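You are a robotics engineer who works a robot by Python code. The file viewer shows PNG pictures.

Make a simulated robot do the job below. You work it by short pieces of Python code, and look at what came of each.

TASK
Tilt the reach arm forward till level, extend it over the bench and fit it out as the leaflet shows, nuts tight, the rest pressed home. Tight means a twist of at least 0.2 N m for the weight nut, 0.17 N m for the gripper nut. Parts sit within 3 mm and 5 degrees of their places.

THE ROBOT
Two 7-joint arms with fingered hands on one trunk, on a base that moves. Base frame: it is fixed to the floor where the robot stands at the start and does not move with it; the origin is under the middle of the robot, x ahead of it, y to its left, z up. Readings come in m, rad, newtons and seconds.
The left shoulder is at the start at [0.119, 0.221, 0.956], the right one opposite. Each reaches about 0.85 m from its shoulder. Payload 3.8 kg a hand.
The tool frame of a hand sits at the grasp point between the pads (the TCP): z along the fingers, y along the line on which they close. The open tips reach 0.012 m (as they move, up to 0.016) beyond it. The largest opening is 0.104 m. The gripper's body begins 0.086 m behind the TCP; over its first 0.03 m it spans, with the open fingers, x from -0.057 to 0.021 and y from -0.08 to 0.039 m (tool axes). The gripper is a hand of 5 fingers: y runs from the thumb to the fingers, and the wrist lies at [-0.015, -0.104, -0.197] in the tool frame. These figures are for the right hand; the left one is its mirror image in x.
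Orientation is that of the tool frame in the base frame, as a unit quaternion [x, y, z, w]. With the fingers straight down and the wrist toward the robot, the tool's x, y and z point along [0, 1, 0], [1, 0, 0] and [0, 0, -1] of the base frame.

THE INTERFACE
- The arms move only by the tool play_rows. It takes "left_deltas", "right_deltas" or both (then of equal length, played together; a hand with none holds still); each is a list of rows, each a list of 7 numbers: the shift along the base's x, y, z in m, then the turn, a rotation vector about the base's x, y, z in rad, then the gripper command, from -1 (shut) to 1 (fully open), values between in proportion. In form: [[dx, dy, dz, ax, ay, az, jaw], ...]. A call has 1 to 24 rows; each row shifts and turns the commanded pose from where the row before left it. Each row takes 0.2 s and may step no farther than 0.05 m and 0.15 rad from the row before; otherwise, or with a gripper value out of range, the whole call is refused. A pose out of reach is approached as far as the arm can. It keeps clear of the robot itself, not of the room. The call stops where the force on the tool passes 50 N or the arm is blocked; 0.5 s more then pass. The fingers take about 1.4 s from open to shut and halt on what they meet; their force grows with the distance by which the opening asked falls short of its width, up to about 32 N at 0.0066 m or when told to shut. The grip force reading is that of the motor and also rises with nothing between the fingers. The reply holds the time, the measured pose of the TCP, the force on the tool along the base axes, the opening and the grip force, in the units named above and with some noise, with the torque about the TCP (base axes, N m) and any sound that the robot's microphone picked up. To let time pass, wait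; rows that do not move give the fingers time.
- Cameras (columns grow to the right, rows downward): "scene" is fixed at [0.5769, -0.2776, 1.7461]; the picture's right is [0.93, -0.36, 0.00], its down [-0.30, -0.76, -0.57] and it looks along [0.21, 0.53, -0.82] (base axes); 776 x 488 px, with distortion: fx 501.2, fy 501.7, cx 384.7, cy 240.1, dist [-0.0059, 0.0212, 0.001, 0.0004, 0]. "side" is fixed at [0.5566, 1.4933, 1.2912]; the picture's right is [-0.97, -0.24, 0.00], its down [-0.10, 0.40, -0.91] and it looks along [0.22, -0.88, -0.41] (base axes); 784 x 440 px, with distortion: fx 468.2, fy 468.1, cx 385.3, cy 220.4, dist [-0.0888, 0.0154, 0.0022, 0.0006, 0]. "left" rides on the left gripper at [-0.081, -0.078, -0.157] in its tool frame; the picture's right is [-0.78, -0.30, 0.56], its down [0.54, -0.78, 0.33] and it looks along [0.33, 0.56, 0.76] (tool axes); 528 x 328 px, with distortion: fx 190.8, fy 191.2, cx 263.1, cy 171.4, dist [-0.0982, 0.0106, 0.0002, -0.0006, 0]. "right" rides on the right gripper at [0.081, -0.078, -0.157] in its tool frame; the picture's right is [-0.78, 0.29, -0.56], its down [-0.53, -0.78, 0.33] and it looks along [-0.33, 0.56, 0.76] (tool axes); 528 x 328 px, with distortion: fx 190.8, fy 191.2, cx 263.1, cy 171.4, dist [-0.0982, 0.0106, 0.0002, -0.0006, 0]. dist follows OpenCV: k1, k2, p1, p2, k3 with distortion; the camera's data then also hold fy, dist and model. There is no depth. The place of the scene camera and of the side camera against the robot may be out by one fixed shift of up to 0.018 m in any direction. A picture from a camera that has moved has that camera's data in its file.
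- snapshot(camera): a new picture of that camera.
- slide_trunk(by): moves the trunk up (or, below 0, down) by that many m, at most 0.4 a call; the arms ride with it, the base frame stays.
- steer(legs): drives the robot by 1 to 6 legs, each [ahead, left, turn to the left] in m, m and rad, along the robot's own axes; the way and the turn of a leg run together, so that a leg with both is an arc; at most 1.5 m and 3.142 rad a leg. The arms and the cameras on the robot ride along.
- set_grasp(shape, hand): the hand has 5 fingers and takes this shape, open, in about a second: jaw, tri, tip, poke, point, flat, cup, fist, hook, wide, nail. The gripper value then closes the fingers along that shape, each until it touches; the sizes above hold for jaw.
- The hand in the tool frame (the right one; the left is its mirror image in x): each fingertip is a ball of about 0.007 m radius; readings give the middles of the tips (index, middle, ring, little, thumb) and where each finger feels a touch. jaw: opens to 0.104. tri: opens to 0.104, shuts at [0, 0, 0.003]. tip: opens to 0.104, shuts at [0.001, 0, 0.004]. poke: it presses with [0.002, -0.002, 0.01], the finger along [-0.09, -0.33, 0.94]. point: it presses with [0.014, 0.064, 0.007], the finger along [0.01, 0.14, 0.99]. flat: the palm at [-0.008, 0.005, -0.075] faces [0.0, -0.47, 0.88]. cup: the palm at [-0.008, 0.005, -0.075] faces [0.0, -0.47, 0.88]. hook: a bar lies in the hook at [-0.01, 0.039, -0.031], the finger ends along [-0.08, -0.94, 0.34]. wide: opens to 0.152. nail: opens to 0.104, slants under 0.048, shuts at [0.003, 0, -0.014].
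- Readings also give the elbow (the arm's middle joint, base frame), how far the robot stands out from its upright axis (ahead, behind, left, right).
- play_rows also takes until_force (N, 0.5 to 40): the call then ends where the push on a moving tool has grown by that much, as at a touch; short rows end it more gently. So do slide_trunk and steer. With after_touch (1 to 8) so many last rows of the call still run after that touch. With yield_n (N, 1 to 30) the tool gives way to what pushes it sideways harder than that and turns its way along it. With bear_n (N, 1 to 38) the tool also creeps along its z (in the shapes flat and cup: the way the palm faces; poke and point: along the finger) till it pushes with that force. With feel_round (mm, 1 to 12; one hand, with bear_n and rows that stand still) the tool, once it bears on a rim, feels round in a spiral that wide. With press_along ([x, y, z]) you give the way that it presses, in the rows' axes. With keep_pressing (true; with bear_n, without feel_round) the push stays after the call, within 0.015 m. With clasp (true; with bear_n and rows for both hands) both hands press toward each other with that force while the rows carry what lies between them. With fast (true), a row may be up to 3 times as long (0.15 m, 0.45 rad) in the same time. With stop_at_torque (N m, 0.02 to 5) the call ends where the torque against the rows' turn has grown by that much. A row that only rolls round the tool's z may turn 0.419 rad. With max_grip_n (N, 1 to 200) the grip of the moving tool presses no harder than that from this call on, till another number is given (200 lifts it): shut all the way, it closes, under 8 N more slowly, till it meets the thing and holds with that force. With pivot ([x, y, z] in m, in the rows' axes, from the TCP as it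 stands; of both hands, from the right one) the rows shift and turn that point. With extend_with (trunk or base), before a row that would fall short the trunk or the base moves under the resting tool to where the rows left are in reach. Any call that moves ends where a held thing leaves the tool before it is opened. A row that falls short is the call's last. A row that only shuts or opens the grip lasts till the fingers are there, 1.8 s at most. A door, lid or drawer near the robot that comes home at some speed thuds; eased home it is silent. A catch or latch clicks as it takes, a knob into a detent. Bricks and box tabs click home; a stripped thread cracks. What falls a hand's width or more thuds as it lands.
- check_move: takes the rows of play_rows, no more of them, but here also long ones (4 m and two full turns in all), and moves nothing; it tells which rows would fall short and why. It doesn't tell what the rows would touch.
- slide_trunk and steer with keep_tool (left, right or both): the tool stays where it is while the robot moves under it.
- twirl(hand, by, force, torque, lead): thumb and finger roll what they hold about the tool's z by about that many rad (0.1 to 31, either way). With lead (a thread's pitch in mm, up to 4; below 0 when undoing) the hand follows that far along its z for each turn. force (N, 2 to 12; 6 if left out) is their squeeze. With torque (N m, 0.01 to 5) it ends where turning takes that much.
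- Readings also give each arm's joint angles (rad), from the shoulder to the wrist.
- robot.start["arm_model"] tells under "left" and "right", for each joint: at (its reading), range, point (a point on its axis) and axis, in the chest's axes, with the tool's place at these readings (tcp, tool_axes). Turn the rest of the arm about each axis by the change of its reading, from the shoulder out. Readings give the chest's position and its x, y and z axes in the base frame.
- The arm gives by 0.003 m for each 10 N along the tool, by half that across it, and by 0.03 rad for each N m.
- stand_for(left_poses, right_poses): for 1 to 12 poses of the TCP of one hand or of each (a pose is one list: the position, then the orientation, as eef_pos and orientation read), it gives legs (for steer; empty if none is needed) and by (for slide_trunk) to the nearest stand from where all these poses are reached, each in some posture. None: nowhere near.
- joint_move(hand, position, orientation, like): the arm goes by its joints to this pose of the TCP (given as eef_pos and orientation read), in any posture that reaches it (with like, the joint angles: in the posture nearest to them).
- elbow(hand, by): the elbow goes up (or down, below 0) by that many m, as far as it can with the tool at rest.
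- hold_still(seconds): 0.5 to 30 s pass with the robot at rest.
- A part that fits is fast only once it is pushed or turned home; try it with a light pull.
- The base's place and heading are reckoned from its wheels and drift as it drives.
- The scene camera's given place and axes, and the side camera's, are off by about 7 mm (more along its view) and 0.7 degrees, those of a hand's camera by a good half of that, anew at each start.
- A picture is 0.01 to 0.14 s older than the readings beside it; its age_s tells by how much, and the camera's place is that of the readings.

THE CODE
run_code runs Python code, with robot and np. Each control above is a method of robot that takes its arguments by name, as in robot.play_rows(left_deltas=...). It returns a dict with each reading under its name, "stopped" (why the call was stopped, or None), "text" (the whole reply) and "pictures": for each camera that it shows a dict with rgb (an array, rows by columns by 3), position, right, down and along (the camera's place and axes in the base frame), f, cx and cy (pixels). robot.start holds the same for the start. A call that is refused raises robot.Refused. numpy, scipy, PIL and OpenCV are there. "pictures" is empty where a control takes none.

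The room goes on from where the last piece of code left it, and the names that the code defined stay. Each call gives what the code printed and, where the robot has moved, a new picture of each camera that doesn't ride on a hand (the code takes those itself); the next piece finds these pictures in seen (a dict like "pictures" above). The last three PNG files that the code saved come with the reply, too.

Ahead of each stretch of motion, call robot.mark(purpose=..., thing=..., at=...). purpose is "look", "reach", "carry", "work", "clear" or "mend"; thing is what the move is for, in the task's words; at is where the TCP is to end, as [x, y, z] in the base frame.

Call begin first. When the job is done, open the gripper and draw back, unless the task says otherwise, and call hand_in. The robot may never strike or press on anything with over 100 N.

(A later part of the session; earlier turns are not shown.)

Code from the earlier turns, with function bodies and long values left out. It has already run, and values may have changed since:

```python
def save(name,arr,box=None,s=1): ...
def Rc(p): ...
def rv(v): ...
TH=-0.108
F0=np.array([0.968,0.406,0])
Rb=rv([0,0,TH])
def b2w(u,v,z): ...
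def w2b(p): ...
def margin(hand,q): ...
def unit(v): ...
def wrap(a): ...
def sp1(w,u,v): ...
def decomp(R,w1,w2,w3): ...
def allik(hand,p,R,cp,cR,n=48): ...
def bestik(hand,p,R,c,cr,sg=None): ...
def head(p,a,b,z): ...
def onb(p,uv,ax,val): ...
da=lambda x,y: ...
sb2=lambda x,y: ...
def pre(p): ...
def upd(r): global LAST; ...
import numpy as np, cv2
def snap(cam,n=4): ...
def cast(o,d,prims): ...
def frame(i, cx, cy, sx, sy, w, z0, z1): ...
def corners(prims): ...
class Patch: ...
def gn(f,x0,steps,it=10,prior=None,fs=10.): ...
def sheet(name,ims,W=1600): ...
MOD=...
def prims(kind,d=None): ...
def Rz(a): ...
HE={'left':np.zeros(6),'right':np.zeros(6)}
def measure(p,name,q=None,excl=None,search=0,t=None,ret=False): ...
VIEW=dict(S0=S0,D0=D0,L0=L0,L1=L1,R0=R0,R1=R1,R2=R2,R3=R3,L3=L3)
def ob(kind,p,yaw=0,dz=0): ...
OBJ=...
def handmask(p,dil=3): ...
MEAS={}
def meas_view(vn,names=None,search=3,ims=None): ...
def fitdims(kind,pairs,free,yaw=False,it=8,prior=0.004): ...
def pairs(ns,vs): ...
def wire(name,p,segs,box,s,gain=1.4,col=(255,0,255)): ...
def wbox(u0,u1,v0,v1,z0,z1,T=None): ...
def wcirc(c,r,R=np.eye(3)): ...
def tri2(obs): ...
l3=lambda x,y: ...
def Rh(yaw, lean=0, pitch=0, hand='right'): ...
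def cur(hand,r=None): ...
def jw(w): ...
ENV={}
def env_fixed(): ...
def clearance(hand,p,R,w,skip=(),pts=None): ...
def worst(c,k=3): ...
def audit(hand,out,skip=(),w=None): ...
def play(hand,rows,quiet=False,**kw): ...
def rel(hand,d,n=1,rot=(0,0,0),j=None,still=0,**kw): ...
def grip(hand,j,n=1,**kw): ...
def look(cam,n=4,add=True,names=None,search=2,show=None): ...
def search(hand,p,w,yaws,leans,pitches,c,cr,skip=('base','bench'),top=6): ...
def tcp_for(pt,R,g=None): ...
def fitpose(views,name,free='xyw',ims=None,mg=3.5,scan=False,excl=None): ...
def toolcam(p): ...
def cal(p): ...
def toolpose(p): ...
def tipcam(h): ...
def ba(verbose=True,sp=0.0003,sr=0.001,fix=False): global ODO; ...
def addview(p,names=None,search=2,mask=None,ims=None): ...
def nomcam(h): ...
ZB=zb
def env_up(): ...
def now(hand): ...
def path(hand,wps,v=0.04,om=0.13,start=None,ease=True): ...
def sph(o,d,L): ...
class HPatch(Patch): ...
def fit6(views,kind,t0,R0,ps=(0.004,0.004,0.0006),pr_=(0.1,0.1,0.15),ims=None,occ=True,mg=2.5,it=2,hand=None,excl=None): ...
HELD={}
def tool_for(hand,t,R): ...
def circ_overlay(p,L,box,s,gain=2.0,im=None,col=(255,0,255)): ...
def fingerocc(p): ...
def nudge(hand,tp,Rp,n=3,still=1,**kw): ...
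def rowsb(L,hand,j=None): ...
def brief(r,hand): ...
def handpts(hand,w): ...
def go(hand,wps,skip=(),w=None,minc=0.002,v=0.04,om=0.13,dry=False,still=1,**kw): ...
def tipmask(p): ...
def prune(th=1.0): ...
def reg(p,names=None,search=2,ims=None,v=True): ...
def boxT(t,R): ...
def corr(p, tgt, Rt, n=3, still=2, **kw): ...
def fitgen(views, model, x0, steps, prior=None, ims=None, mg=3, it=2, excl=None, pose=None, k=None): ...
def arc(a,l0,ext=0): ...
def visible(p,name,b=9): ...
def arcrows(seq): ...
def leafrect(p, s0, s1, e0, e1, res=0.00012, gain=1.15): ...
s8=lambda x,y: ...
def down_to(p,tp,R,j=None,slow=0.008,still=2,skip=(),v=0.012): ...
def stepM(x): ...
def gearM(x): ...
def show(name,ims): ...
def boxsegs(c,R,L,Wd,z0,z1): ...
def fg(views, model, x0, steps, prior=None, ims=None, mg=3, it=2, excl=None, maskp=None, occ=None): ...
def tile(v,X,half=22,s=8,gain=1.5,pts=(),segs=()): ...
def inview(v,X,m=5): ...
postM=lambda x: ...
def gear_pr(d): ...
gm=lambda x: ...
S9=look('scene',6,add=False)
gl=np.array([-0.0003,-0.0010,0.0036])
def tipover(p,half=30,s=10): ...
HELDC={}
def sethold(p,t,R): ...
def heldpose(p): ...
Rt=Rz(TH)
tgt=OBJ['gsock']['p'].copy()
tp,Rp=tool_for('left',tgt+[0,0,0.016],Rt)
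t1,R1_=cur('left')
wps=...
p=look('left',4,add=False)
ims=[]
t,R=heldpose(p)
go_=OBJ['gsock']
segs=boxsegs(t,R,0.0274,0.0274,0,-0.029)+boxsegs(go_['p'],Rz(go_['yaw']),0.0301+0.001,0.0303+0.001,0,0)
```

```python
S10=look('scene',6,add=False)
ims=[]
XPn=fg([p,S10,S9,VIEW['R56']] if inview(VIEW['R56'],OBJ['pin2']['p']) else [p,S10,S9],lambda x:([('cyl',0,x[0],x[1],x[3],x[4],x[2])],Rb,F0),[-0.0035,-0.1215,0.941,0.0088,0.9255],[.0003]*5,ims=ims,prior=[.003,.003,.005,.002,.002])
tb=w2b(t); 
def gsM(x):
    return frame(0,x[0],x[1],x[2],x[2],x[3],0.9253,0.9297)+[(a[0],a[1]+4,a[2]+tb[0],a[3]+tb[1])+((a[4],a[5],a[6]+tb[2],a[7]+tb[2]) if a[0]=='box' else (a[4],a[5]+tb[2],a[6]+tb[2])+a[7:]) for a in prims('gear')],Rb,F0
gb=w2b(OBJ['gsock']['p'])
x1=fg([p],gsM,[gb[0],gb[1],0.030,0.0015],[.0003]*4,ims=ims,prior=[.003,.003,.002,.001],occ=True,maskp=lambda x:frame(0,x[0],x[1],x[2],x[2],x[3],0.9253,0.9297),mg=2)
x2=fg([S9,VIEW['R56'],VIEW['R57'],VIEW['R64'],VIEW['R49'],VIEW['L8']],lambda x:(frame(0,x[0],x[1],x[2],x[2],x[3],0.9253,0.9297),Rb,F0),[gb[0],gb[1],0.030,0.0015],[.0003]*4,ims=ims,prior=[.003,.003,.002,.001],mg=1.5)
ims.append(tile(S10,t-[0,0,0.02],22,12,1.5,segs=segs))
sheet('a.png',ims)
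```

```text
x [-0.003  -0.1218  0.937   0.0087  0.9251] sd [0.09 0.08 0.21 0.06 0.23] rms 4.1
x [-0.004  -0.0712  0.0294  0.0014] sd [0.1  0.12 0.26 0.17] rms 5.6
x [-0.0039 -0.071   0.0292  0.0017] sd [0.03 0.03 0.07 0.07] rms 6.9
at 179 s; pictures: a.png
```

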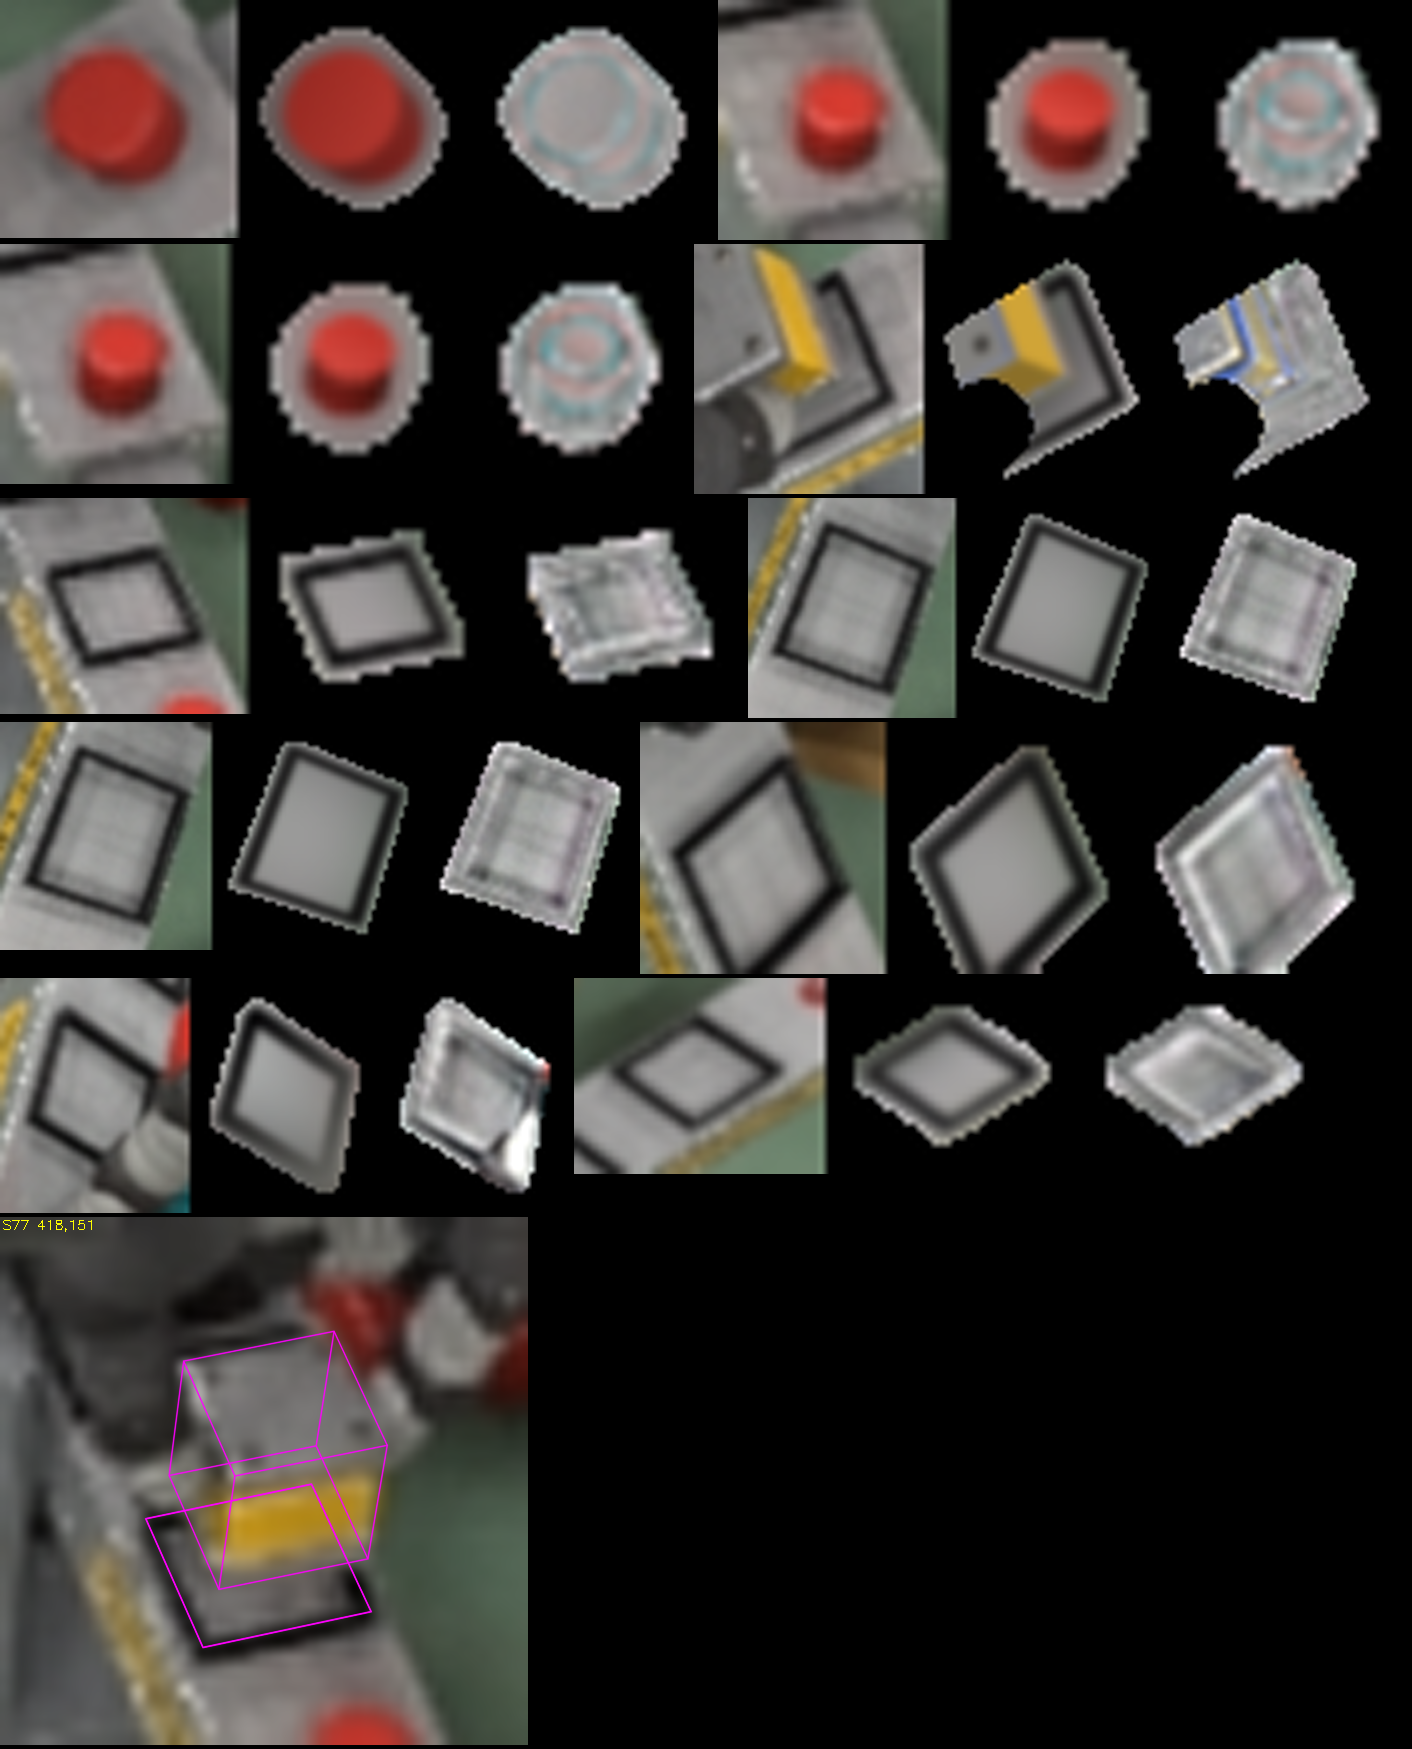

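```python
MOD['pinhead']=(lambda d:[('cyl',0,0,0,0.0087,-0.012,0)],None); OBJ['pin2']['p']=b2w(-0.003,-0.1218,0.937)
for k in [k for k in MEAS if k[1]=='pin2']: MEAS.pop(k)
ENV['pinhead']=(-0.0122,0.0057,-0.1305,-0.1128,0.92,0.937)
tgt=b2w(-0.0037,-0.0711,0.9543)
r=corr(p,tgt+[0,0,0.008],Rt,n=2,still=1)
p=look('left',4,add=False); reg(p,['pin2','greynut','sw2','sw1'])
t,R=heldpose(p); print(w2b(t),w2b(tgt))
segs=boxsegs(t,R,0.0274,0.0274,0,-0.029)+boxsegs(go_['p'],Rz(go_['yaw']),0.0301+0.001,0.0303+0.001,0,0)
S10=look('scene',6,add=False)
sheet('a.png',[tile(p,t-[0,0,0.025],36,11,1.6,segs=segs),tile(p,t-[0,0,0.025],36,11,1.6),tile(S10,t-[0,0,0.02],22,12,1.5,segs=segs),tile(S10,t-[0,0,0.02],22,12,1.5)])
```

```text
corr [-0.6  0.1 -8.5] [0.1 0.1 0.4]
left t 179.7  | b [-0.0037 -0.0712  0.9545] yaw 0.4 z [ 0.01  -0.006 -1.   ] F [ 0.4  0.4 -1.5]  T [ 0.   -0.01  0.01] w 0.0223 g 18.1 tips [[0.2, 16.1, 4.1], [0.0, -19.8, 2.9]] elb [-0.22  0.25  1.09] q [ 1.56  0.16 -1.33  1.52  0.76 -1.57  1.25]
   > left_touch: [[0.0001, 0.0116, 0.0027], -, -, -, [0.0002, -0.0158, 0.0016]]
L78 dp [-0.3 -0.2  0.2 -0.1  0.2 -0.3] [('pin2', 0.63), ('greynut', 0.07), ('sw2', 0.02), ('sw1', 0.1)] dropped []
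[-0.0032 -0.0717  0.963 ] [-0.0037 -0.0711  0.9543]
at 180 s; pictures: scene, side, a.png
```

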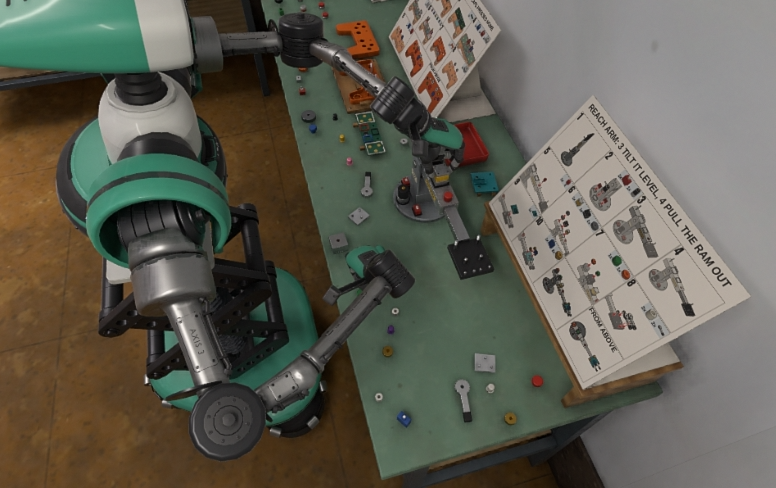

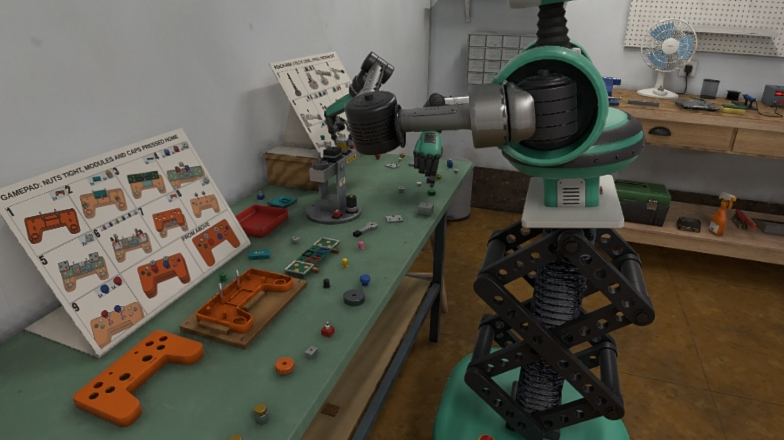

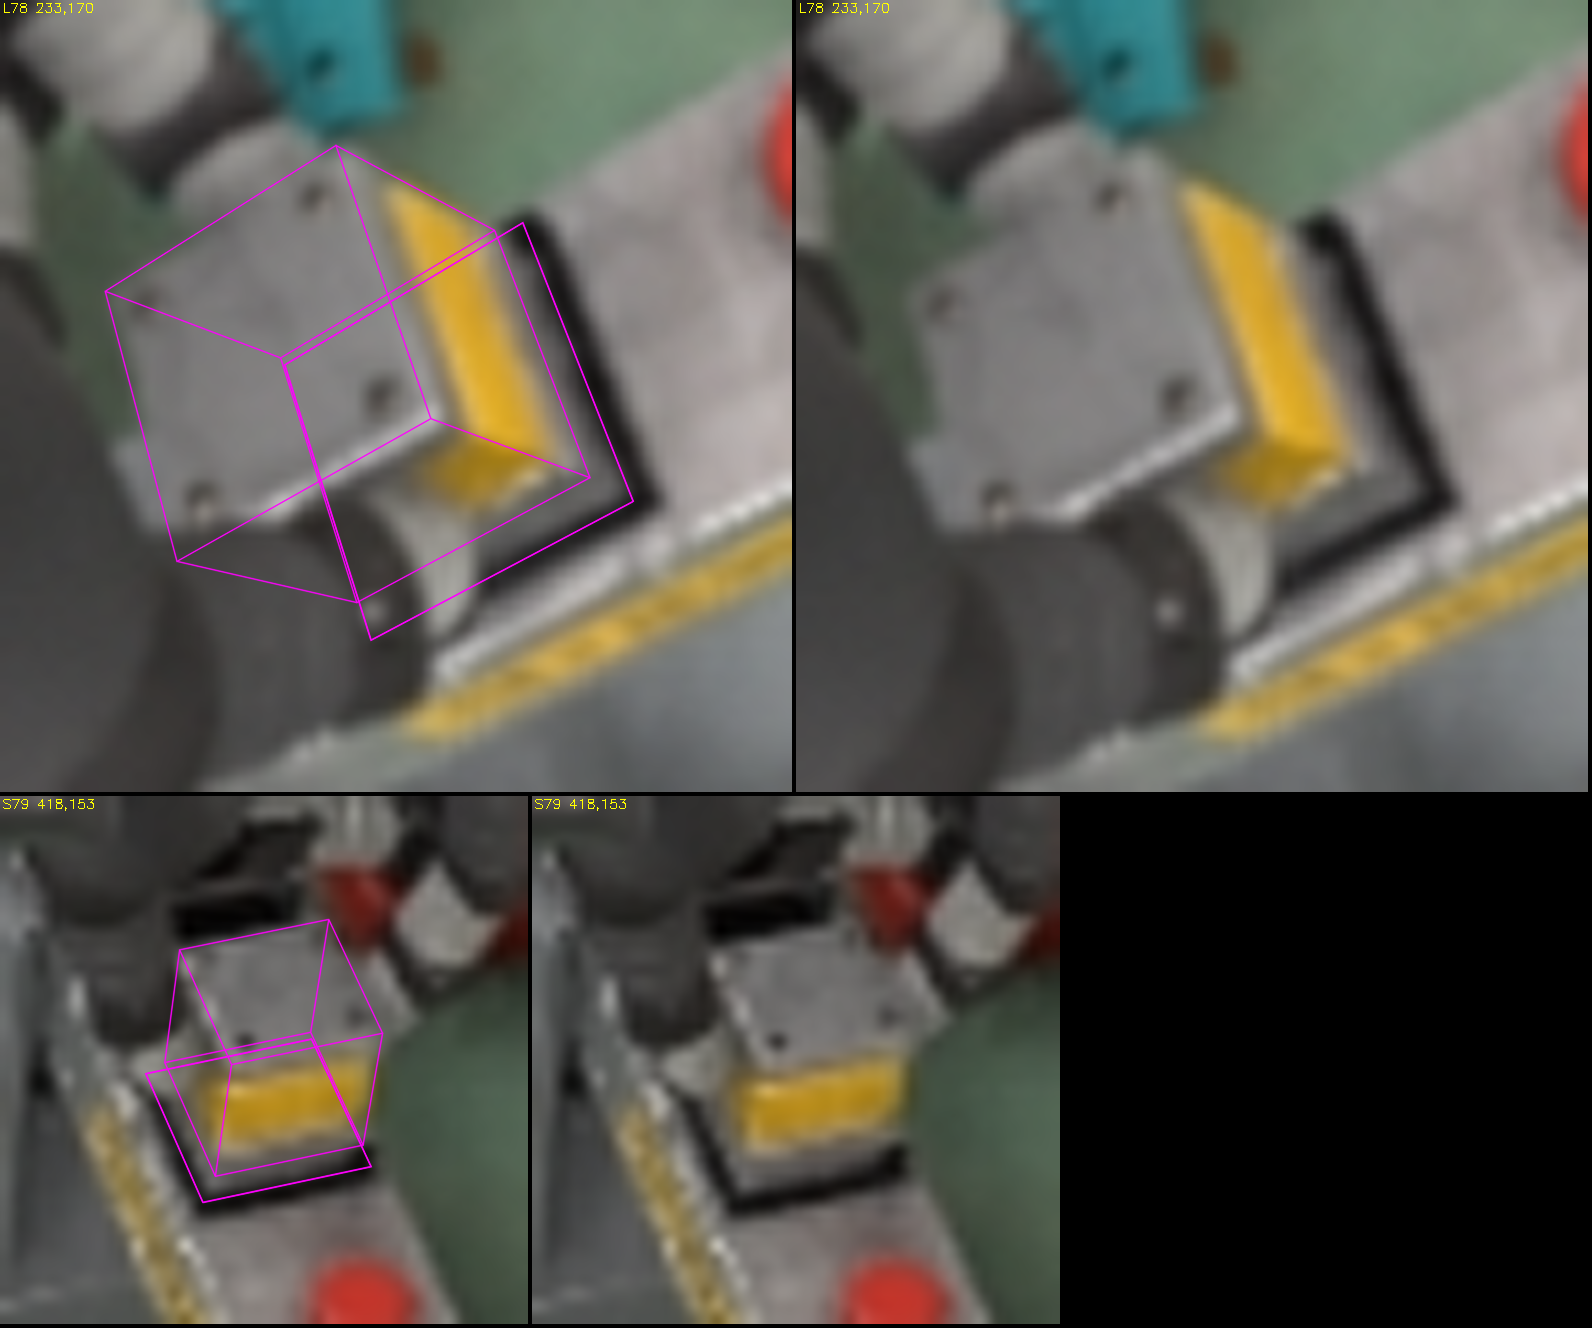

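```python
robot.mark(purpose='work',thing='yellow gearbox',at=[float(x) for x in tool_for('left',tgt,Rt)[0]])
r=play('left',rowsb([[-0.0003,0.0003,-0.002]]+[[0,0,-0.002]]*2+[[0,0,-0.0015]]*7,'left'),until_force=8)
p=look('left',4,add=False); reg(p,['pin2','greynut','sw2','sw1'])
t,R=heldpose(p); print(w2b(t),w2b(tgt))
segs=boxsegs(t,R,0.0274,0.0274,0,-0.029)+boxsegs(go_['p'],Rz(go_['yaw']),0.0301+0.001,0.0303+0.001,0,0)
S10=look('scene',6,add=False)
sheet('a.png',[tile(p,t-[0,0,0.025],36,11,1.6,segs=segs),tile(p,t-[0,0,0.025],36,11,1.6),tile(S10,t-[0,0,0.02],22,12,1.5,segs=segs),tile(S10,t-[0,0,0.02],22,12,1.5)])
```

```text
left t 182.1 STOP stopped in row 9 (left hand): the force on the tool changed by as much as was asked; the c | b [-0.003  -0.0718  0.947 ] yaw 0.4 z [ 0.01  -0.006 -1.   ] F [-0.2  0.2  2.6]  T [-0.03 -0.01  0.02] w 0.022 g 18.5 tips [[0.2, 16.1, 4.1], [0.6, -19.8, 2.2]] elb [-0.22  0.25  1.09] q [ 1.54  0.16 -1.34  1.52  0.75 -1.56  1.25]
   > left_touch: [[0.0003, 0.0124, 0.0033], -, -, -, [0.0004, -0.0147, 0.0017]]
   > heard: snap
L80 dp [-0.  -0.8  0.3  0.   0.  -0.5] [('pin2', 0.11), ('greynut', 0.08), ('sw2', 0.05), ('sw1', 0.18)] dropped []
[-0.0037 -0.0711  0.9548] [-0.0037 -0.0711  0.9543]
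at 182 s; pictures: scene, side, a.png
```

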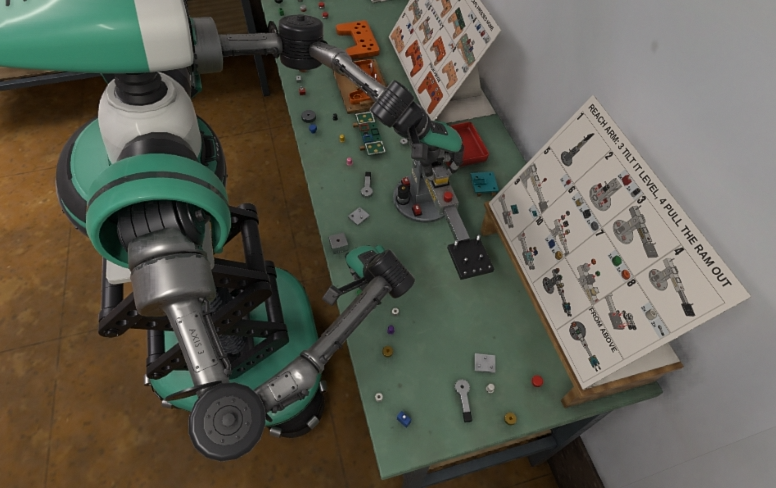

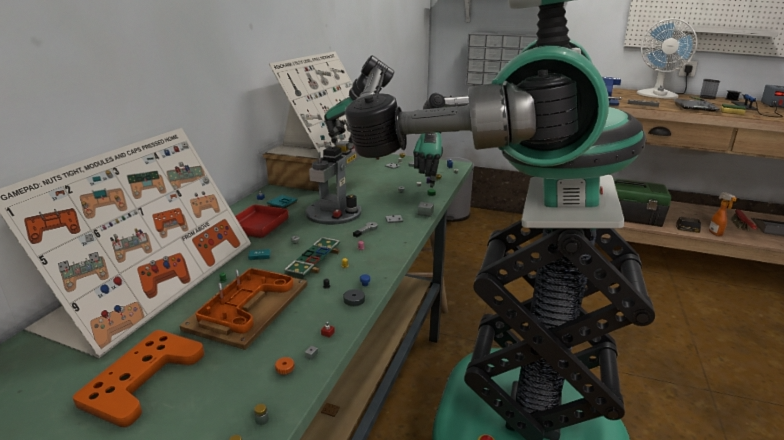

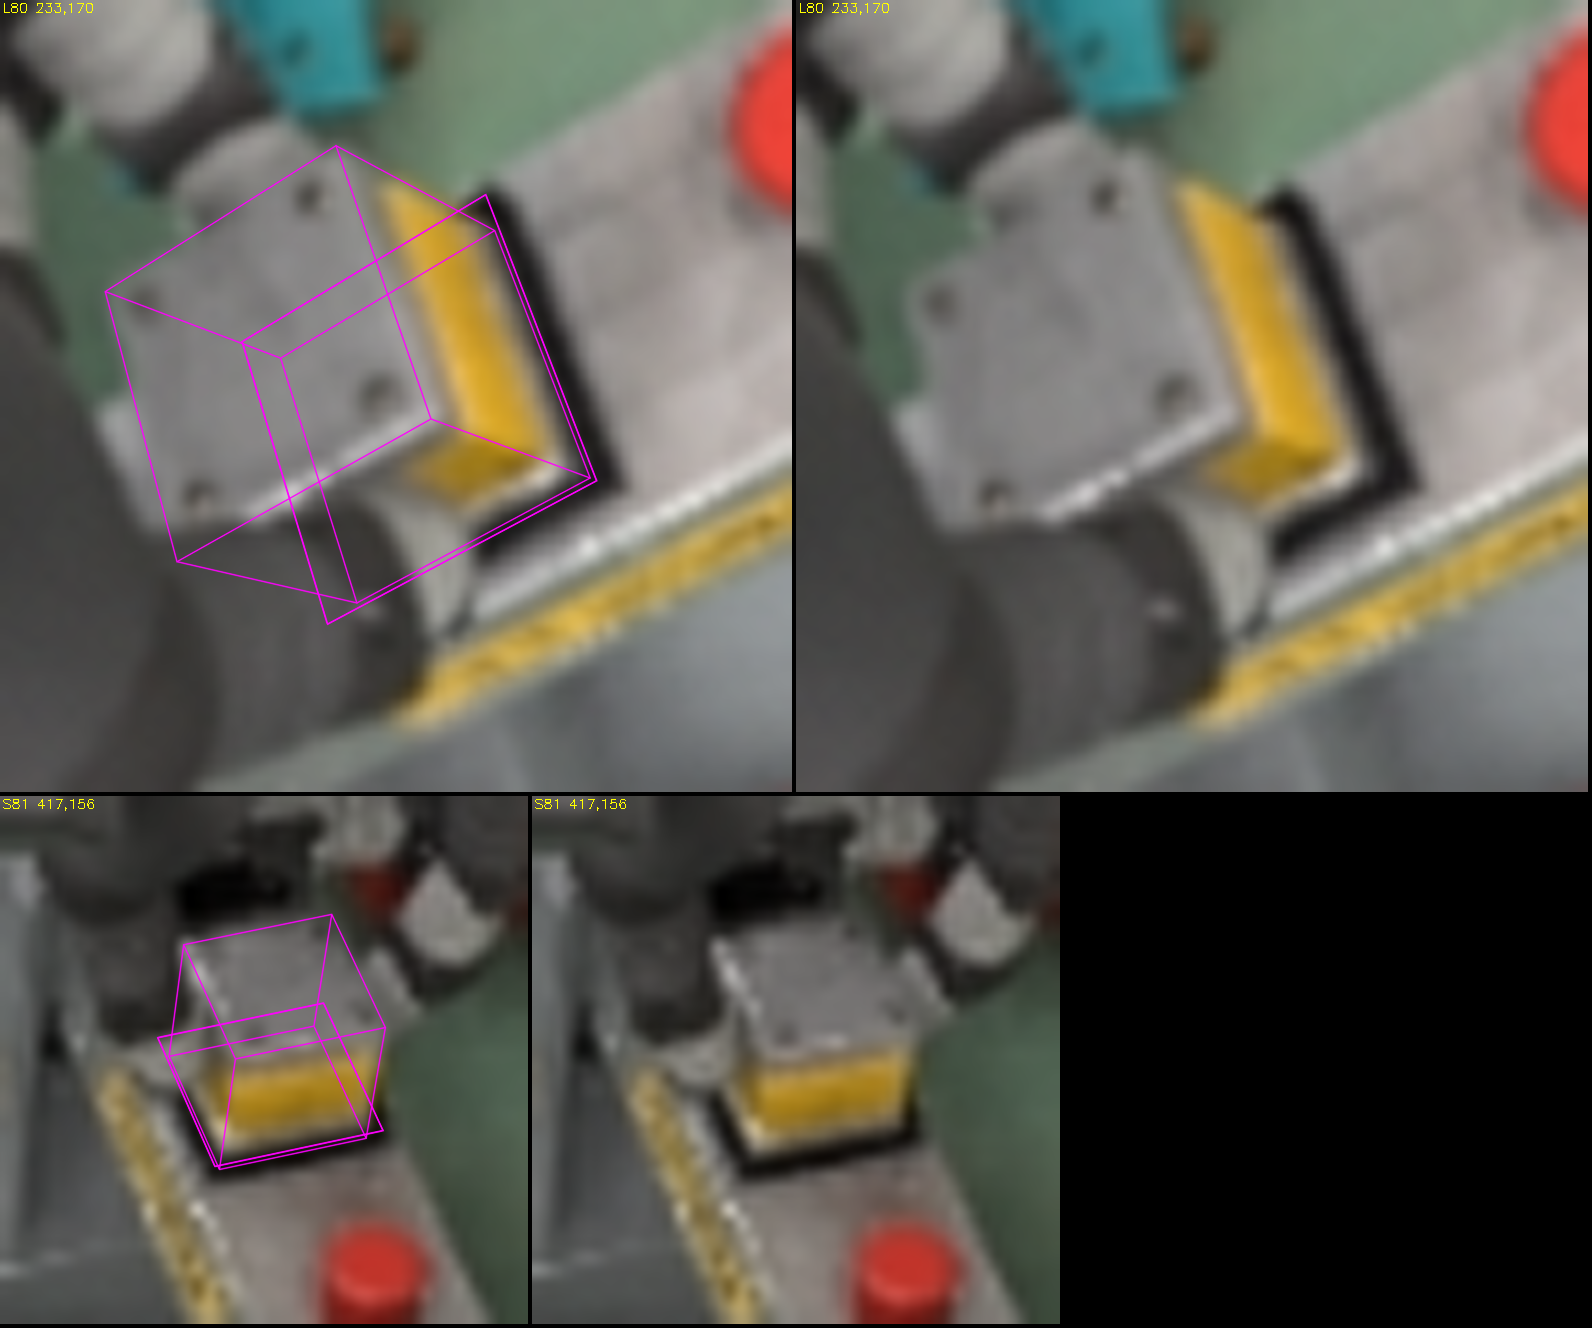

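```python
LH2=p
r=play('left',rowsb([[0,0,0.0017]]*2+[[0,0,0]]*3,'left'))
p=look('left',4,add=False); reg(p,['pin2','greynut','sw2','sw1'])
t,R=heldpose(p); print(w2b(t),w2b(tgt))
```

```text
left t 183.2  | b [-0.0029 -0.0718  0.9475] yaw 0.4 z [ 0.01  -0.006 -1.   ] F [-0.2  0.5 -3.4] Fm [ 0.3  0.2 -2.8] T [-0.05 -0.05  0.  ] w 0.0216 g 18.8 tips [[0.2, 16.1, 4.1], [0.6, -19.8, 2.2]] elb [-0.22  0.25  1.09] q [ 1.54  0.17 -1.33  1.52  0.75 -1.57  1.25]
   > left_touch: [[0.0001, 0.0125, 0.0031], -, -, -, [-0.0009, -0.0155, 0.0022]]
L82 dp [-0.  -0.7  0.2 -0.1 -0.  -0.4] [('pin2', 0.08), ('greynut', 0.06), ('sw2', 0.07), ('sw1', 0.09)] dropped []
[-0.0037 -0.0711  0.9552] [-0.0037 -0.0711  0.9543]
at 183 s; pictures: scene, side
```

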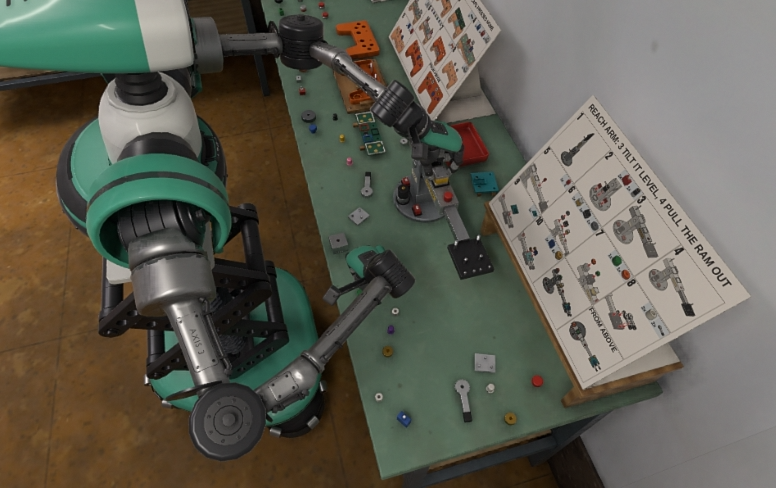

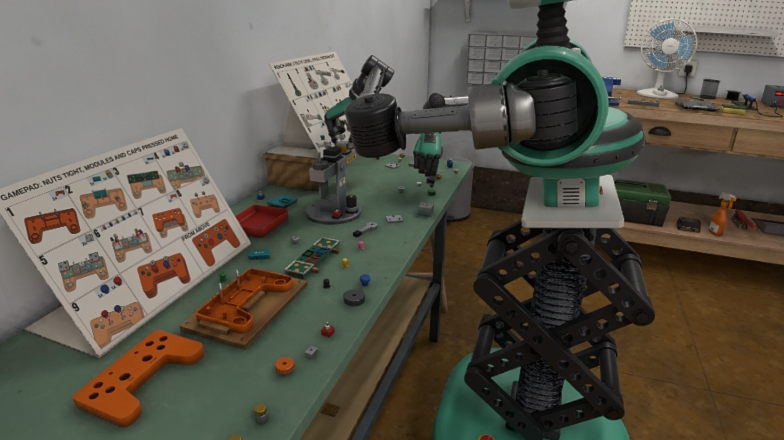

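```python
OBJ['gsock']['gone']=True; OBJ['ssock']['gone']=True
OBJ['gear2']=dict(kind='gear',p=b2w(-0.0037,-0.0711,0.9546),yaw=TH,flat=True)
ENV['gear']=(-0.0177,0.0103,-0.0851,-0.0571,0.92,0.955)
t0,R0_=toolpose(p)
robot.mark(purpose='clear',thing='yellow gearbox',at=[float(x) for x in t0+[0,0,0.05]])
r=play('left',rowsb([[0,0,-0.001]],'left',jw(0.044)),quiet=True)
R=Rh(-58,0,0,'left'); ball=OBJ['weight2']['p'].copy(); ball[2]=ZB+0.0083
tp=tcp_for(ball,R,gl)
t1,R1_=cur('left')
robot.mark(purpose='reach',thing='second grey weight',at=[float(x) for x in tp])
wps=[(t1+[0,0,0.045],R1_,None,0.02),(b2w(-0.09,0.03,1.0),Rh(-20,0,0,'left'),None),(b2w(-0.205,0.32,0.89),Rh(-54,0,0,'left'),jw(0.054)),(tp+[0,0,0.03],R,jw(0.054),0.03)]
r=go('left',wps,skip=('gear',),still=2)
ims=[]
p=look('left',4,add=False); reg(p,['weight2','bluecap','yellow','pink','greynut2'],ims=ims)
print('err',np.round(Rb.T@(toolpose(p)[0]-tp)*1e3,1),w2b(OBJ['weight2']['p']),OBJ['weight2']['sd'])
sheet('a.png',ims); save('b.png',p['rgb'],None,2)
```

```text
rows 19 clear [('rims', 14.7), ('boom', 18.3), ('weight2', 22.8), ('bluecap', 22.8)] ik [0.59, 0.69, 0.41, 0.18, 0.15, 0.28, 0.4, 0.4]
left t 188.4  | b [-0.22    0.3569  0.8221] yaw -58.0 z [ 0.005  0.004 -1.   ] F [-0.1  0.3 -0.4] Fm [-0.2 -0.1  0. ] T [ 0.01  0.   -0.05] w 0.0528 g 0.1 tips [[-0.4, 33.9, 4.2], [-0.3, -35.3, 3.1]] elb [-0.55  0.52  1.17] q [ 1.1   1.84 -1.4   2.13  2.12 -0.7  -1.12]
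L83 dp [ 1.2 -0.7  1.3 -0.4 -0.6  0.2] [('weight2', 0.02), ('bluecap', 0.36), ('yellow', 0.2), ('pink', 0.27), ('greynut2', 0.28)] dropped []
err [ 0.7 -0.6 29.9] [-0.2199  0.3579  0.7919] [0.0003 0.0003 0.0004]
at 188 s; pictures: scene, side, a.png, b.png
```

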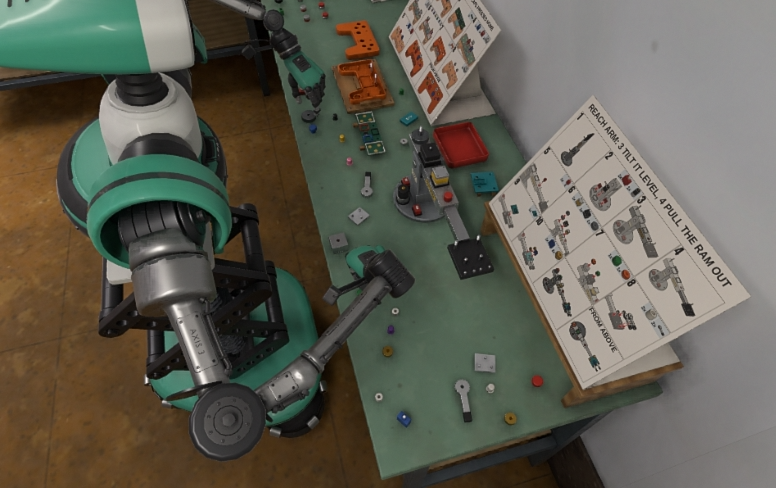

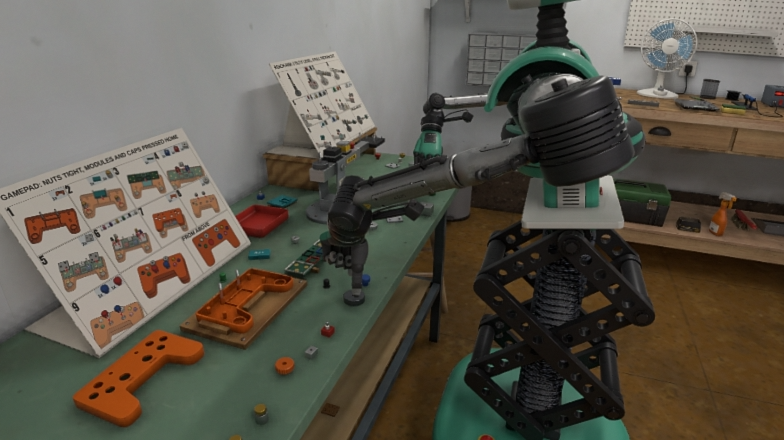

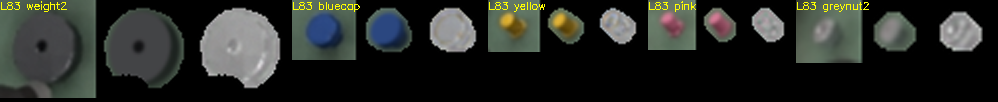

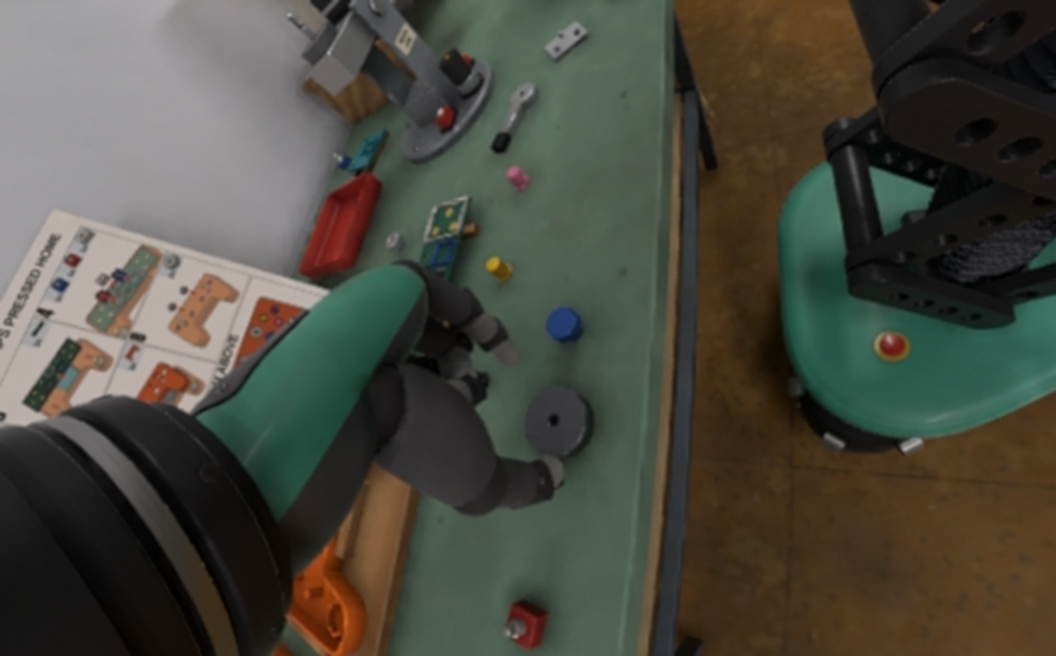

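```python
ball=OBJ['weight2']['p'].copy(); ball[2]=ZB+0.0089
tp=tcp_for(ball,R,np.array([-0.0002,-0.001,0.0036]))
r=down_to(p,tp,R,skip=('weight2',))
p=look('left',4,add=False); reg(p,['weight2','bluecap','yellow','pink'])
print('err',np.round(Rb.T@(toolpose(p)[0]-tp)*1e3,1),w2b(OBJ['weight2']['p']))
sheet('a.png',[tipover(p,45)])
```

```text
rows 5 clear [('bench', 1.5), ('bluecap', 10.9), ('gamepad', 55.3), ('yellow', 73.6)] ik [0.39, 0.43, 0.43]
left t 189.9  | b [-0.2179  0.3572  0.7941] yaw -58.2 z [-0.004  0.007 -1.   ] F [1.2 0.4 0.8] Fm [ 0.5  0.1 -0.3] T [0.01 0.02 0.  ] w 0.0528 g 0.1 tips [[-0.4, 33.9, 4.2], [-0.3, -35.3, 3.1]] elb [-0.54  0.52  1.16] q [ 1.06  1.79 -1.44  2.09  2.1  -0.64 -1.14]
L84 dp [ 0.9 -0.2  0.7 -0.1 -0.4  0. ] [('weight2', 0.06), ('bluecap', 0.47), ('yellow', 0.25), ('pink', 0.3)] dropped []
err [1.2 0.2 0.6] [-0.2199  0.358   0.7919]
at 190 s; pictures: scene, side, a.png
```

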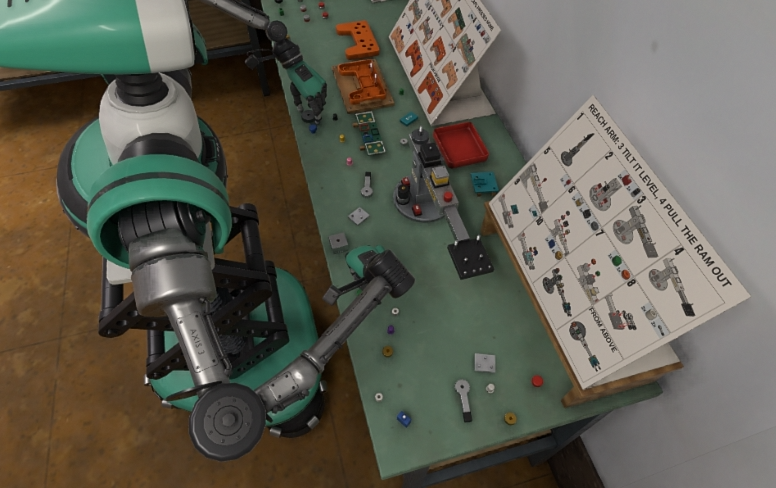

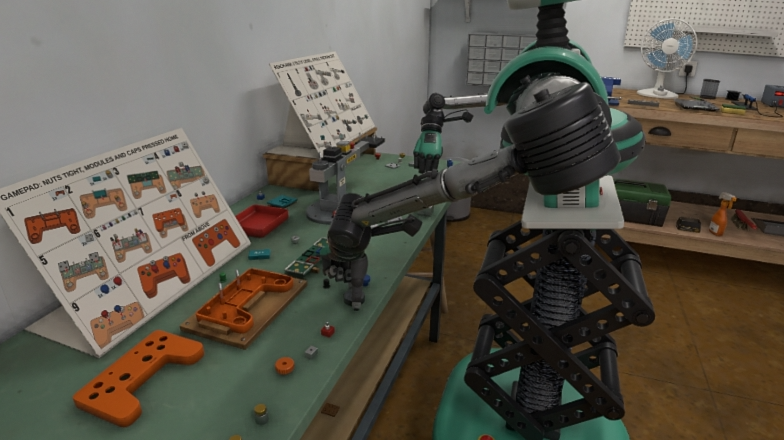

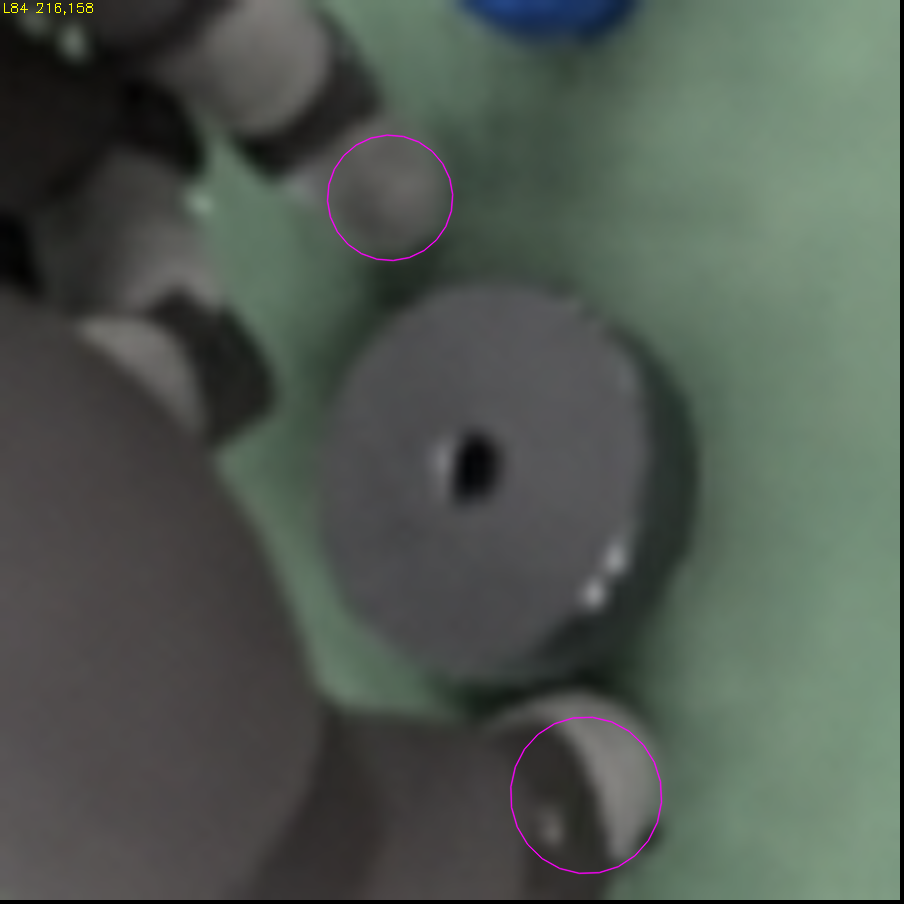

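```python
r=play('left',rowsb([[-0.001,-0.0002,-0.0014]],'left')+[[0,0,0,0,0,0,-1.]]*3,max_grip_n=14)
ims=[]
OBJ['weight2']['gone']=True
p=look('left',4,add=False); reg(p,['bluecap','yellow','pink'])
t,R=fit6([p],'weight',OBJ['weight2']['p'],np.eye(3),ps=(0.002,0.002,0.0002),pr_=(0.003,0.003,0.001),ims=ims)
sethold(p,t,np.eye(3)); t0,R0_=toolpose(p)
sheet('a.png',ims+[tipover(p,45)])
```

```text
left t 192.0  | b [-0.2185  0.3556  0.7935] yaw -58.2 z [-0.004  0.007 -1.   ] F [-1.4  0.   0.4] Fm [-0.1  0.1 -0.2] T [-0.02 -0.03  0.  ] w 0.0346 g 13.9 tips [[0.6, 23.0, 3.6], [0.0, -26.2, 3.1]] elb [-0.54  0.52  1.16] q [ 1.06  1.79 -1.44  2.09  2.1  -0.64 -1.15]
   > left_touch: [[0.0013, 0.0186, 0.0036], -, -, -, [-0.0009, -0.0212, 0.003]]
L85 dp [ 0.3 -0.4  0.4 -0.1 -0.2 -0.3] [('bluecap', 0.17), ('yellow', 0.16), ('pink', 0.15)] dropped []
weight at [-0.2195  0.3578  0.7919] yaw 6.2 tilt(u,v) [-0.1  0. ] rms 3.5 sd [0.13 0.11 0.16] [0.2 0.2 0.1]
in tool [-0.0005 -0.0008  0.0005]
at 192 s; pictures: scene, side, a.png
```

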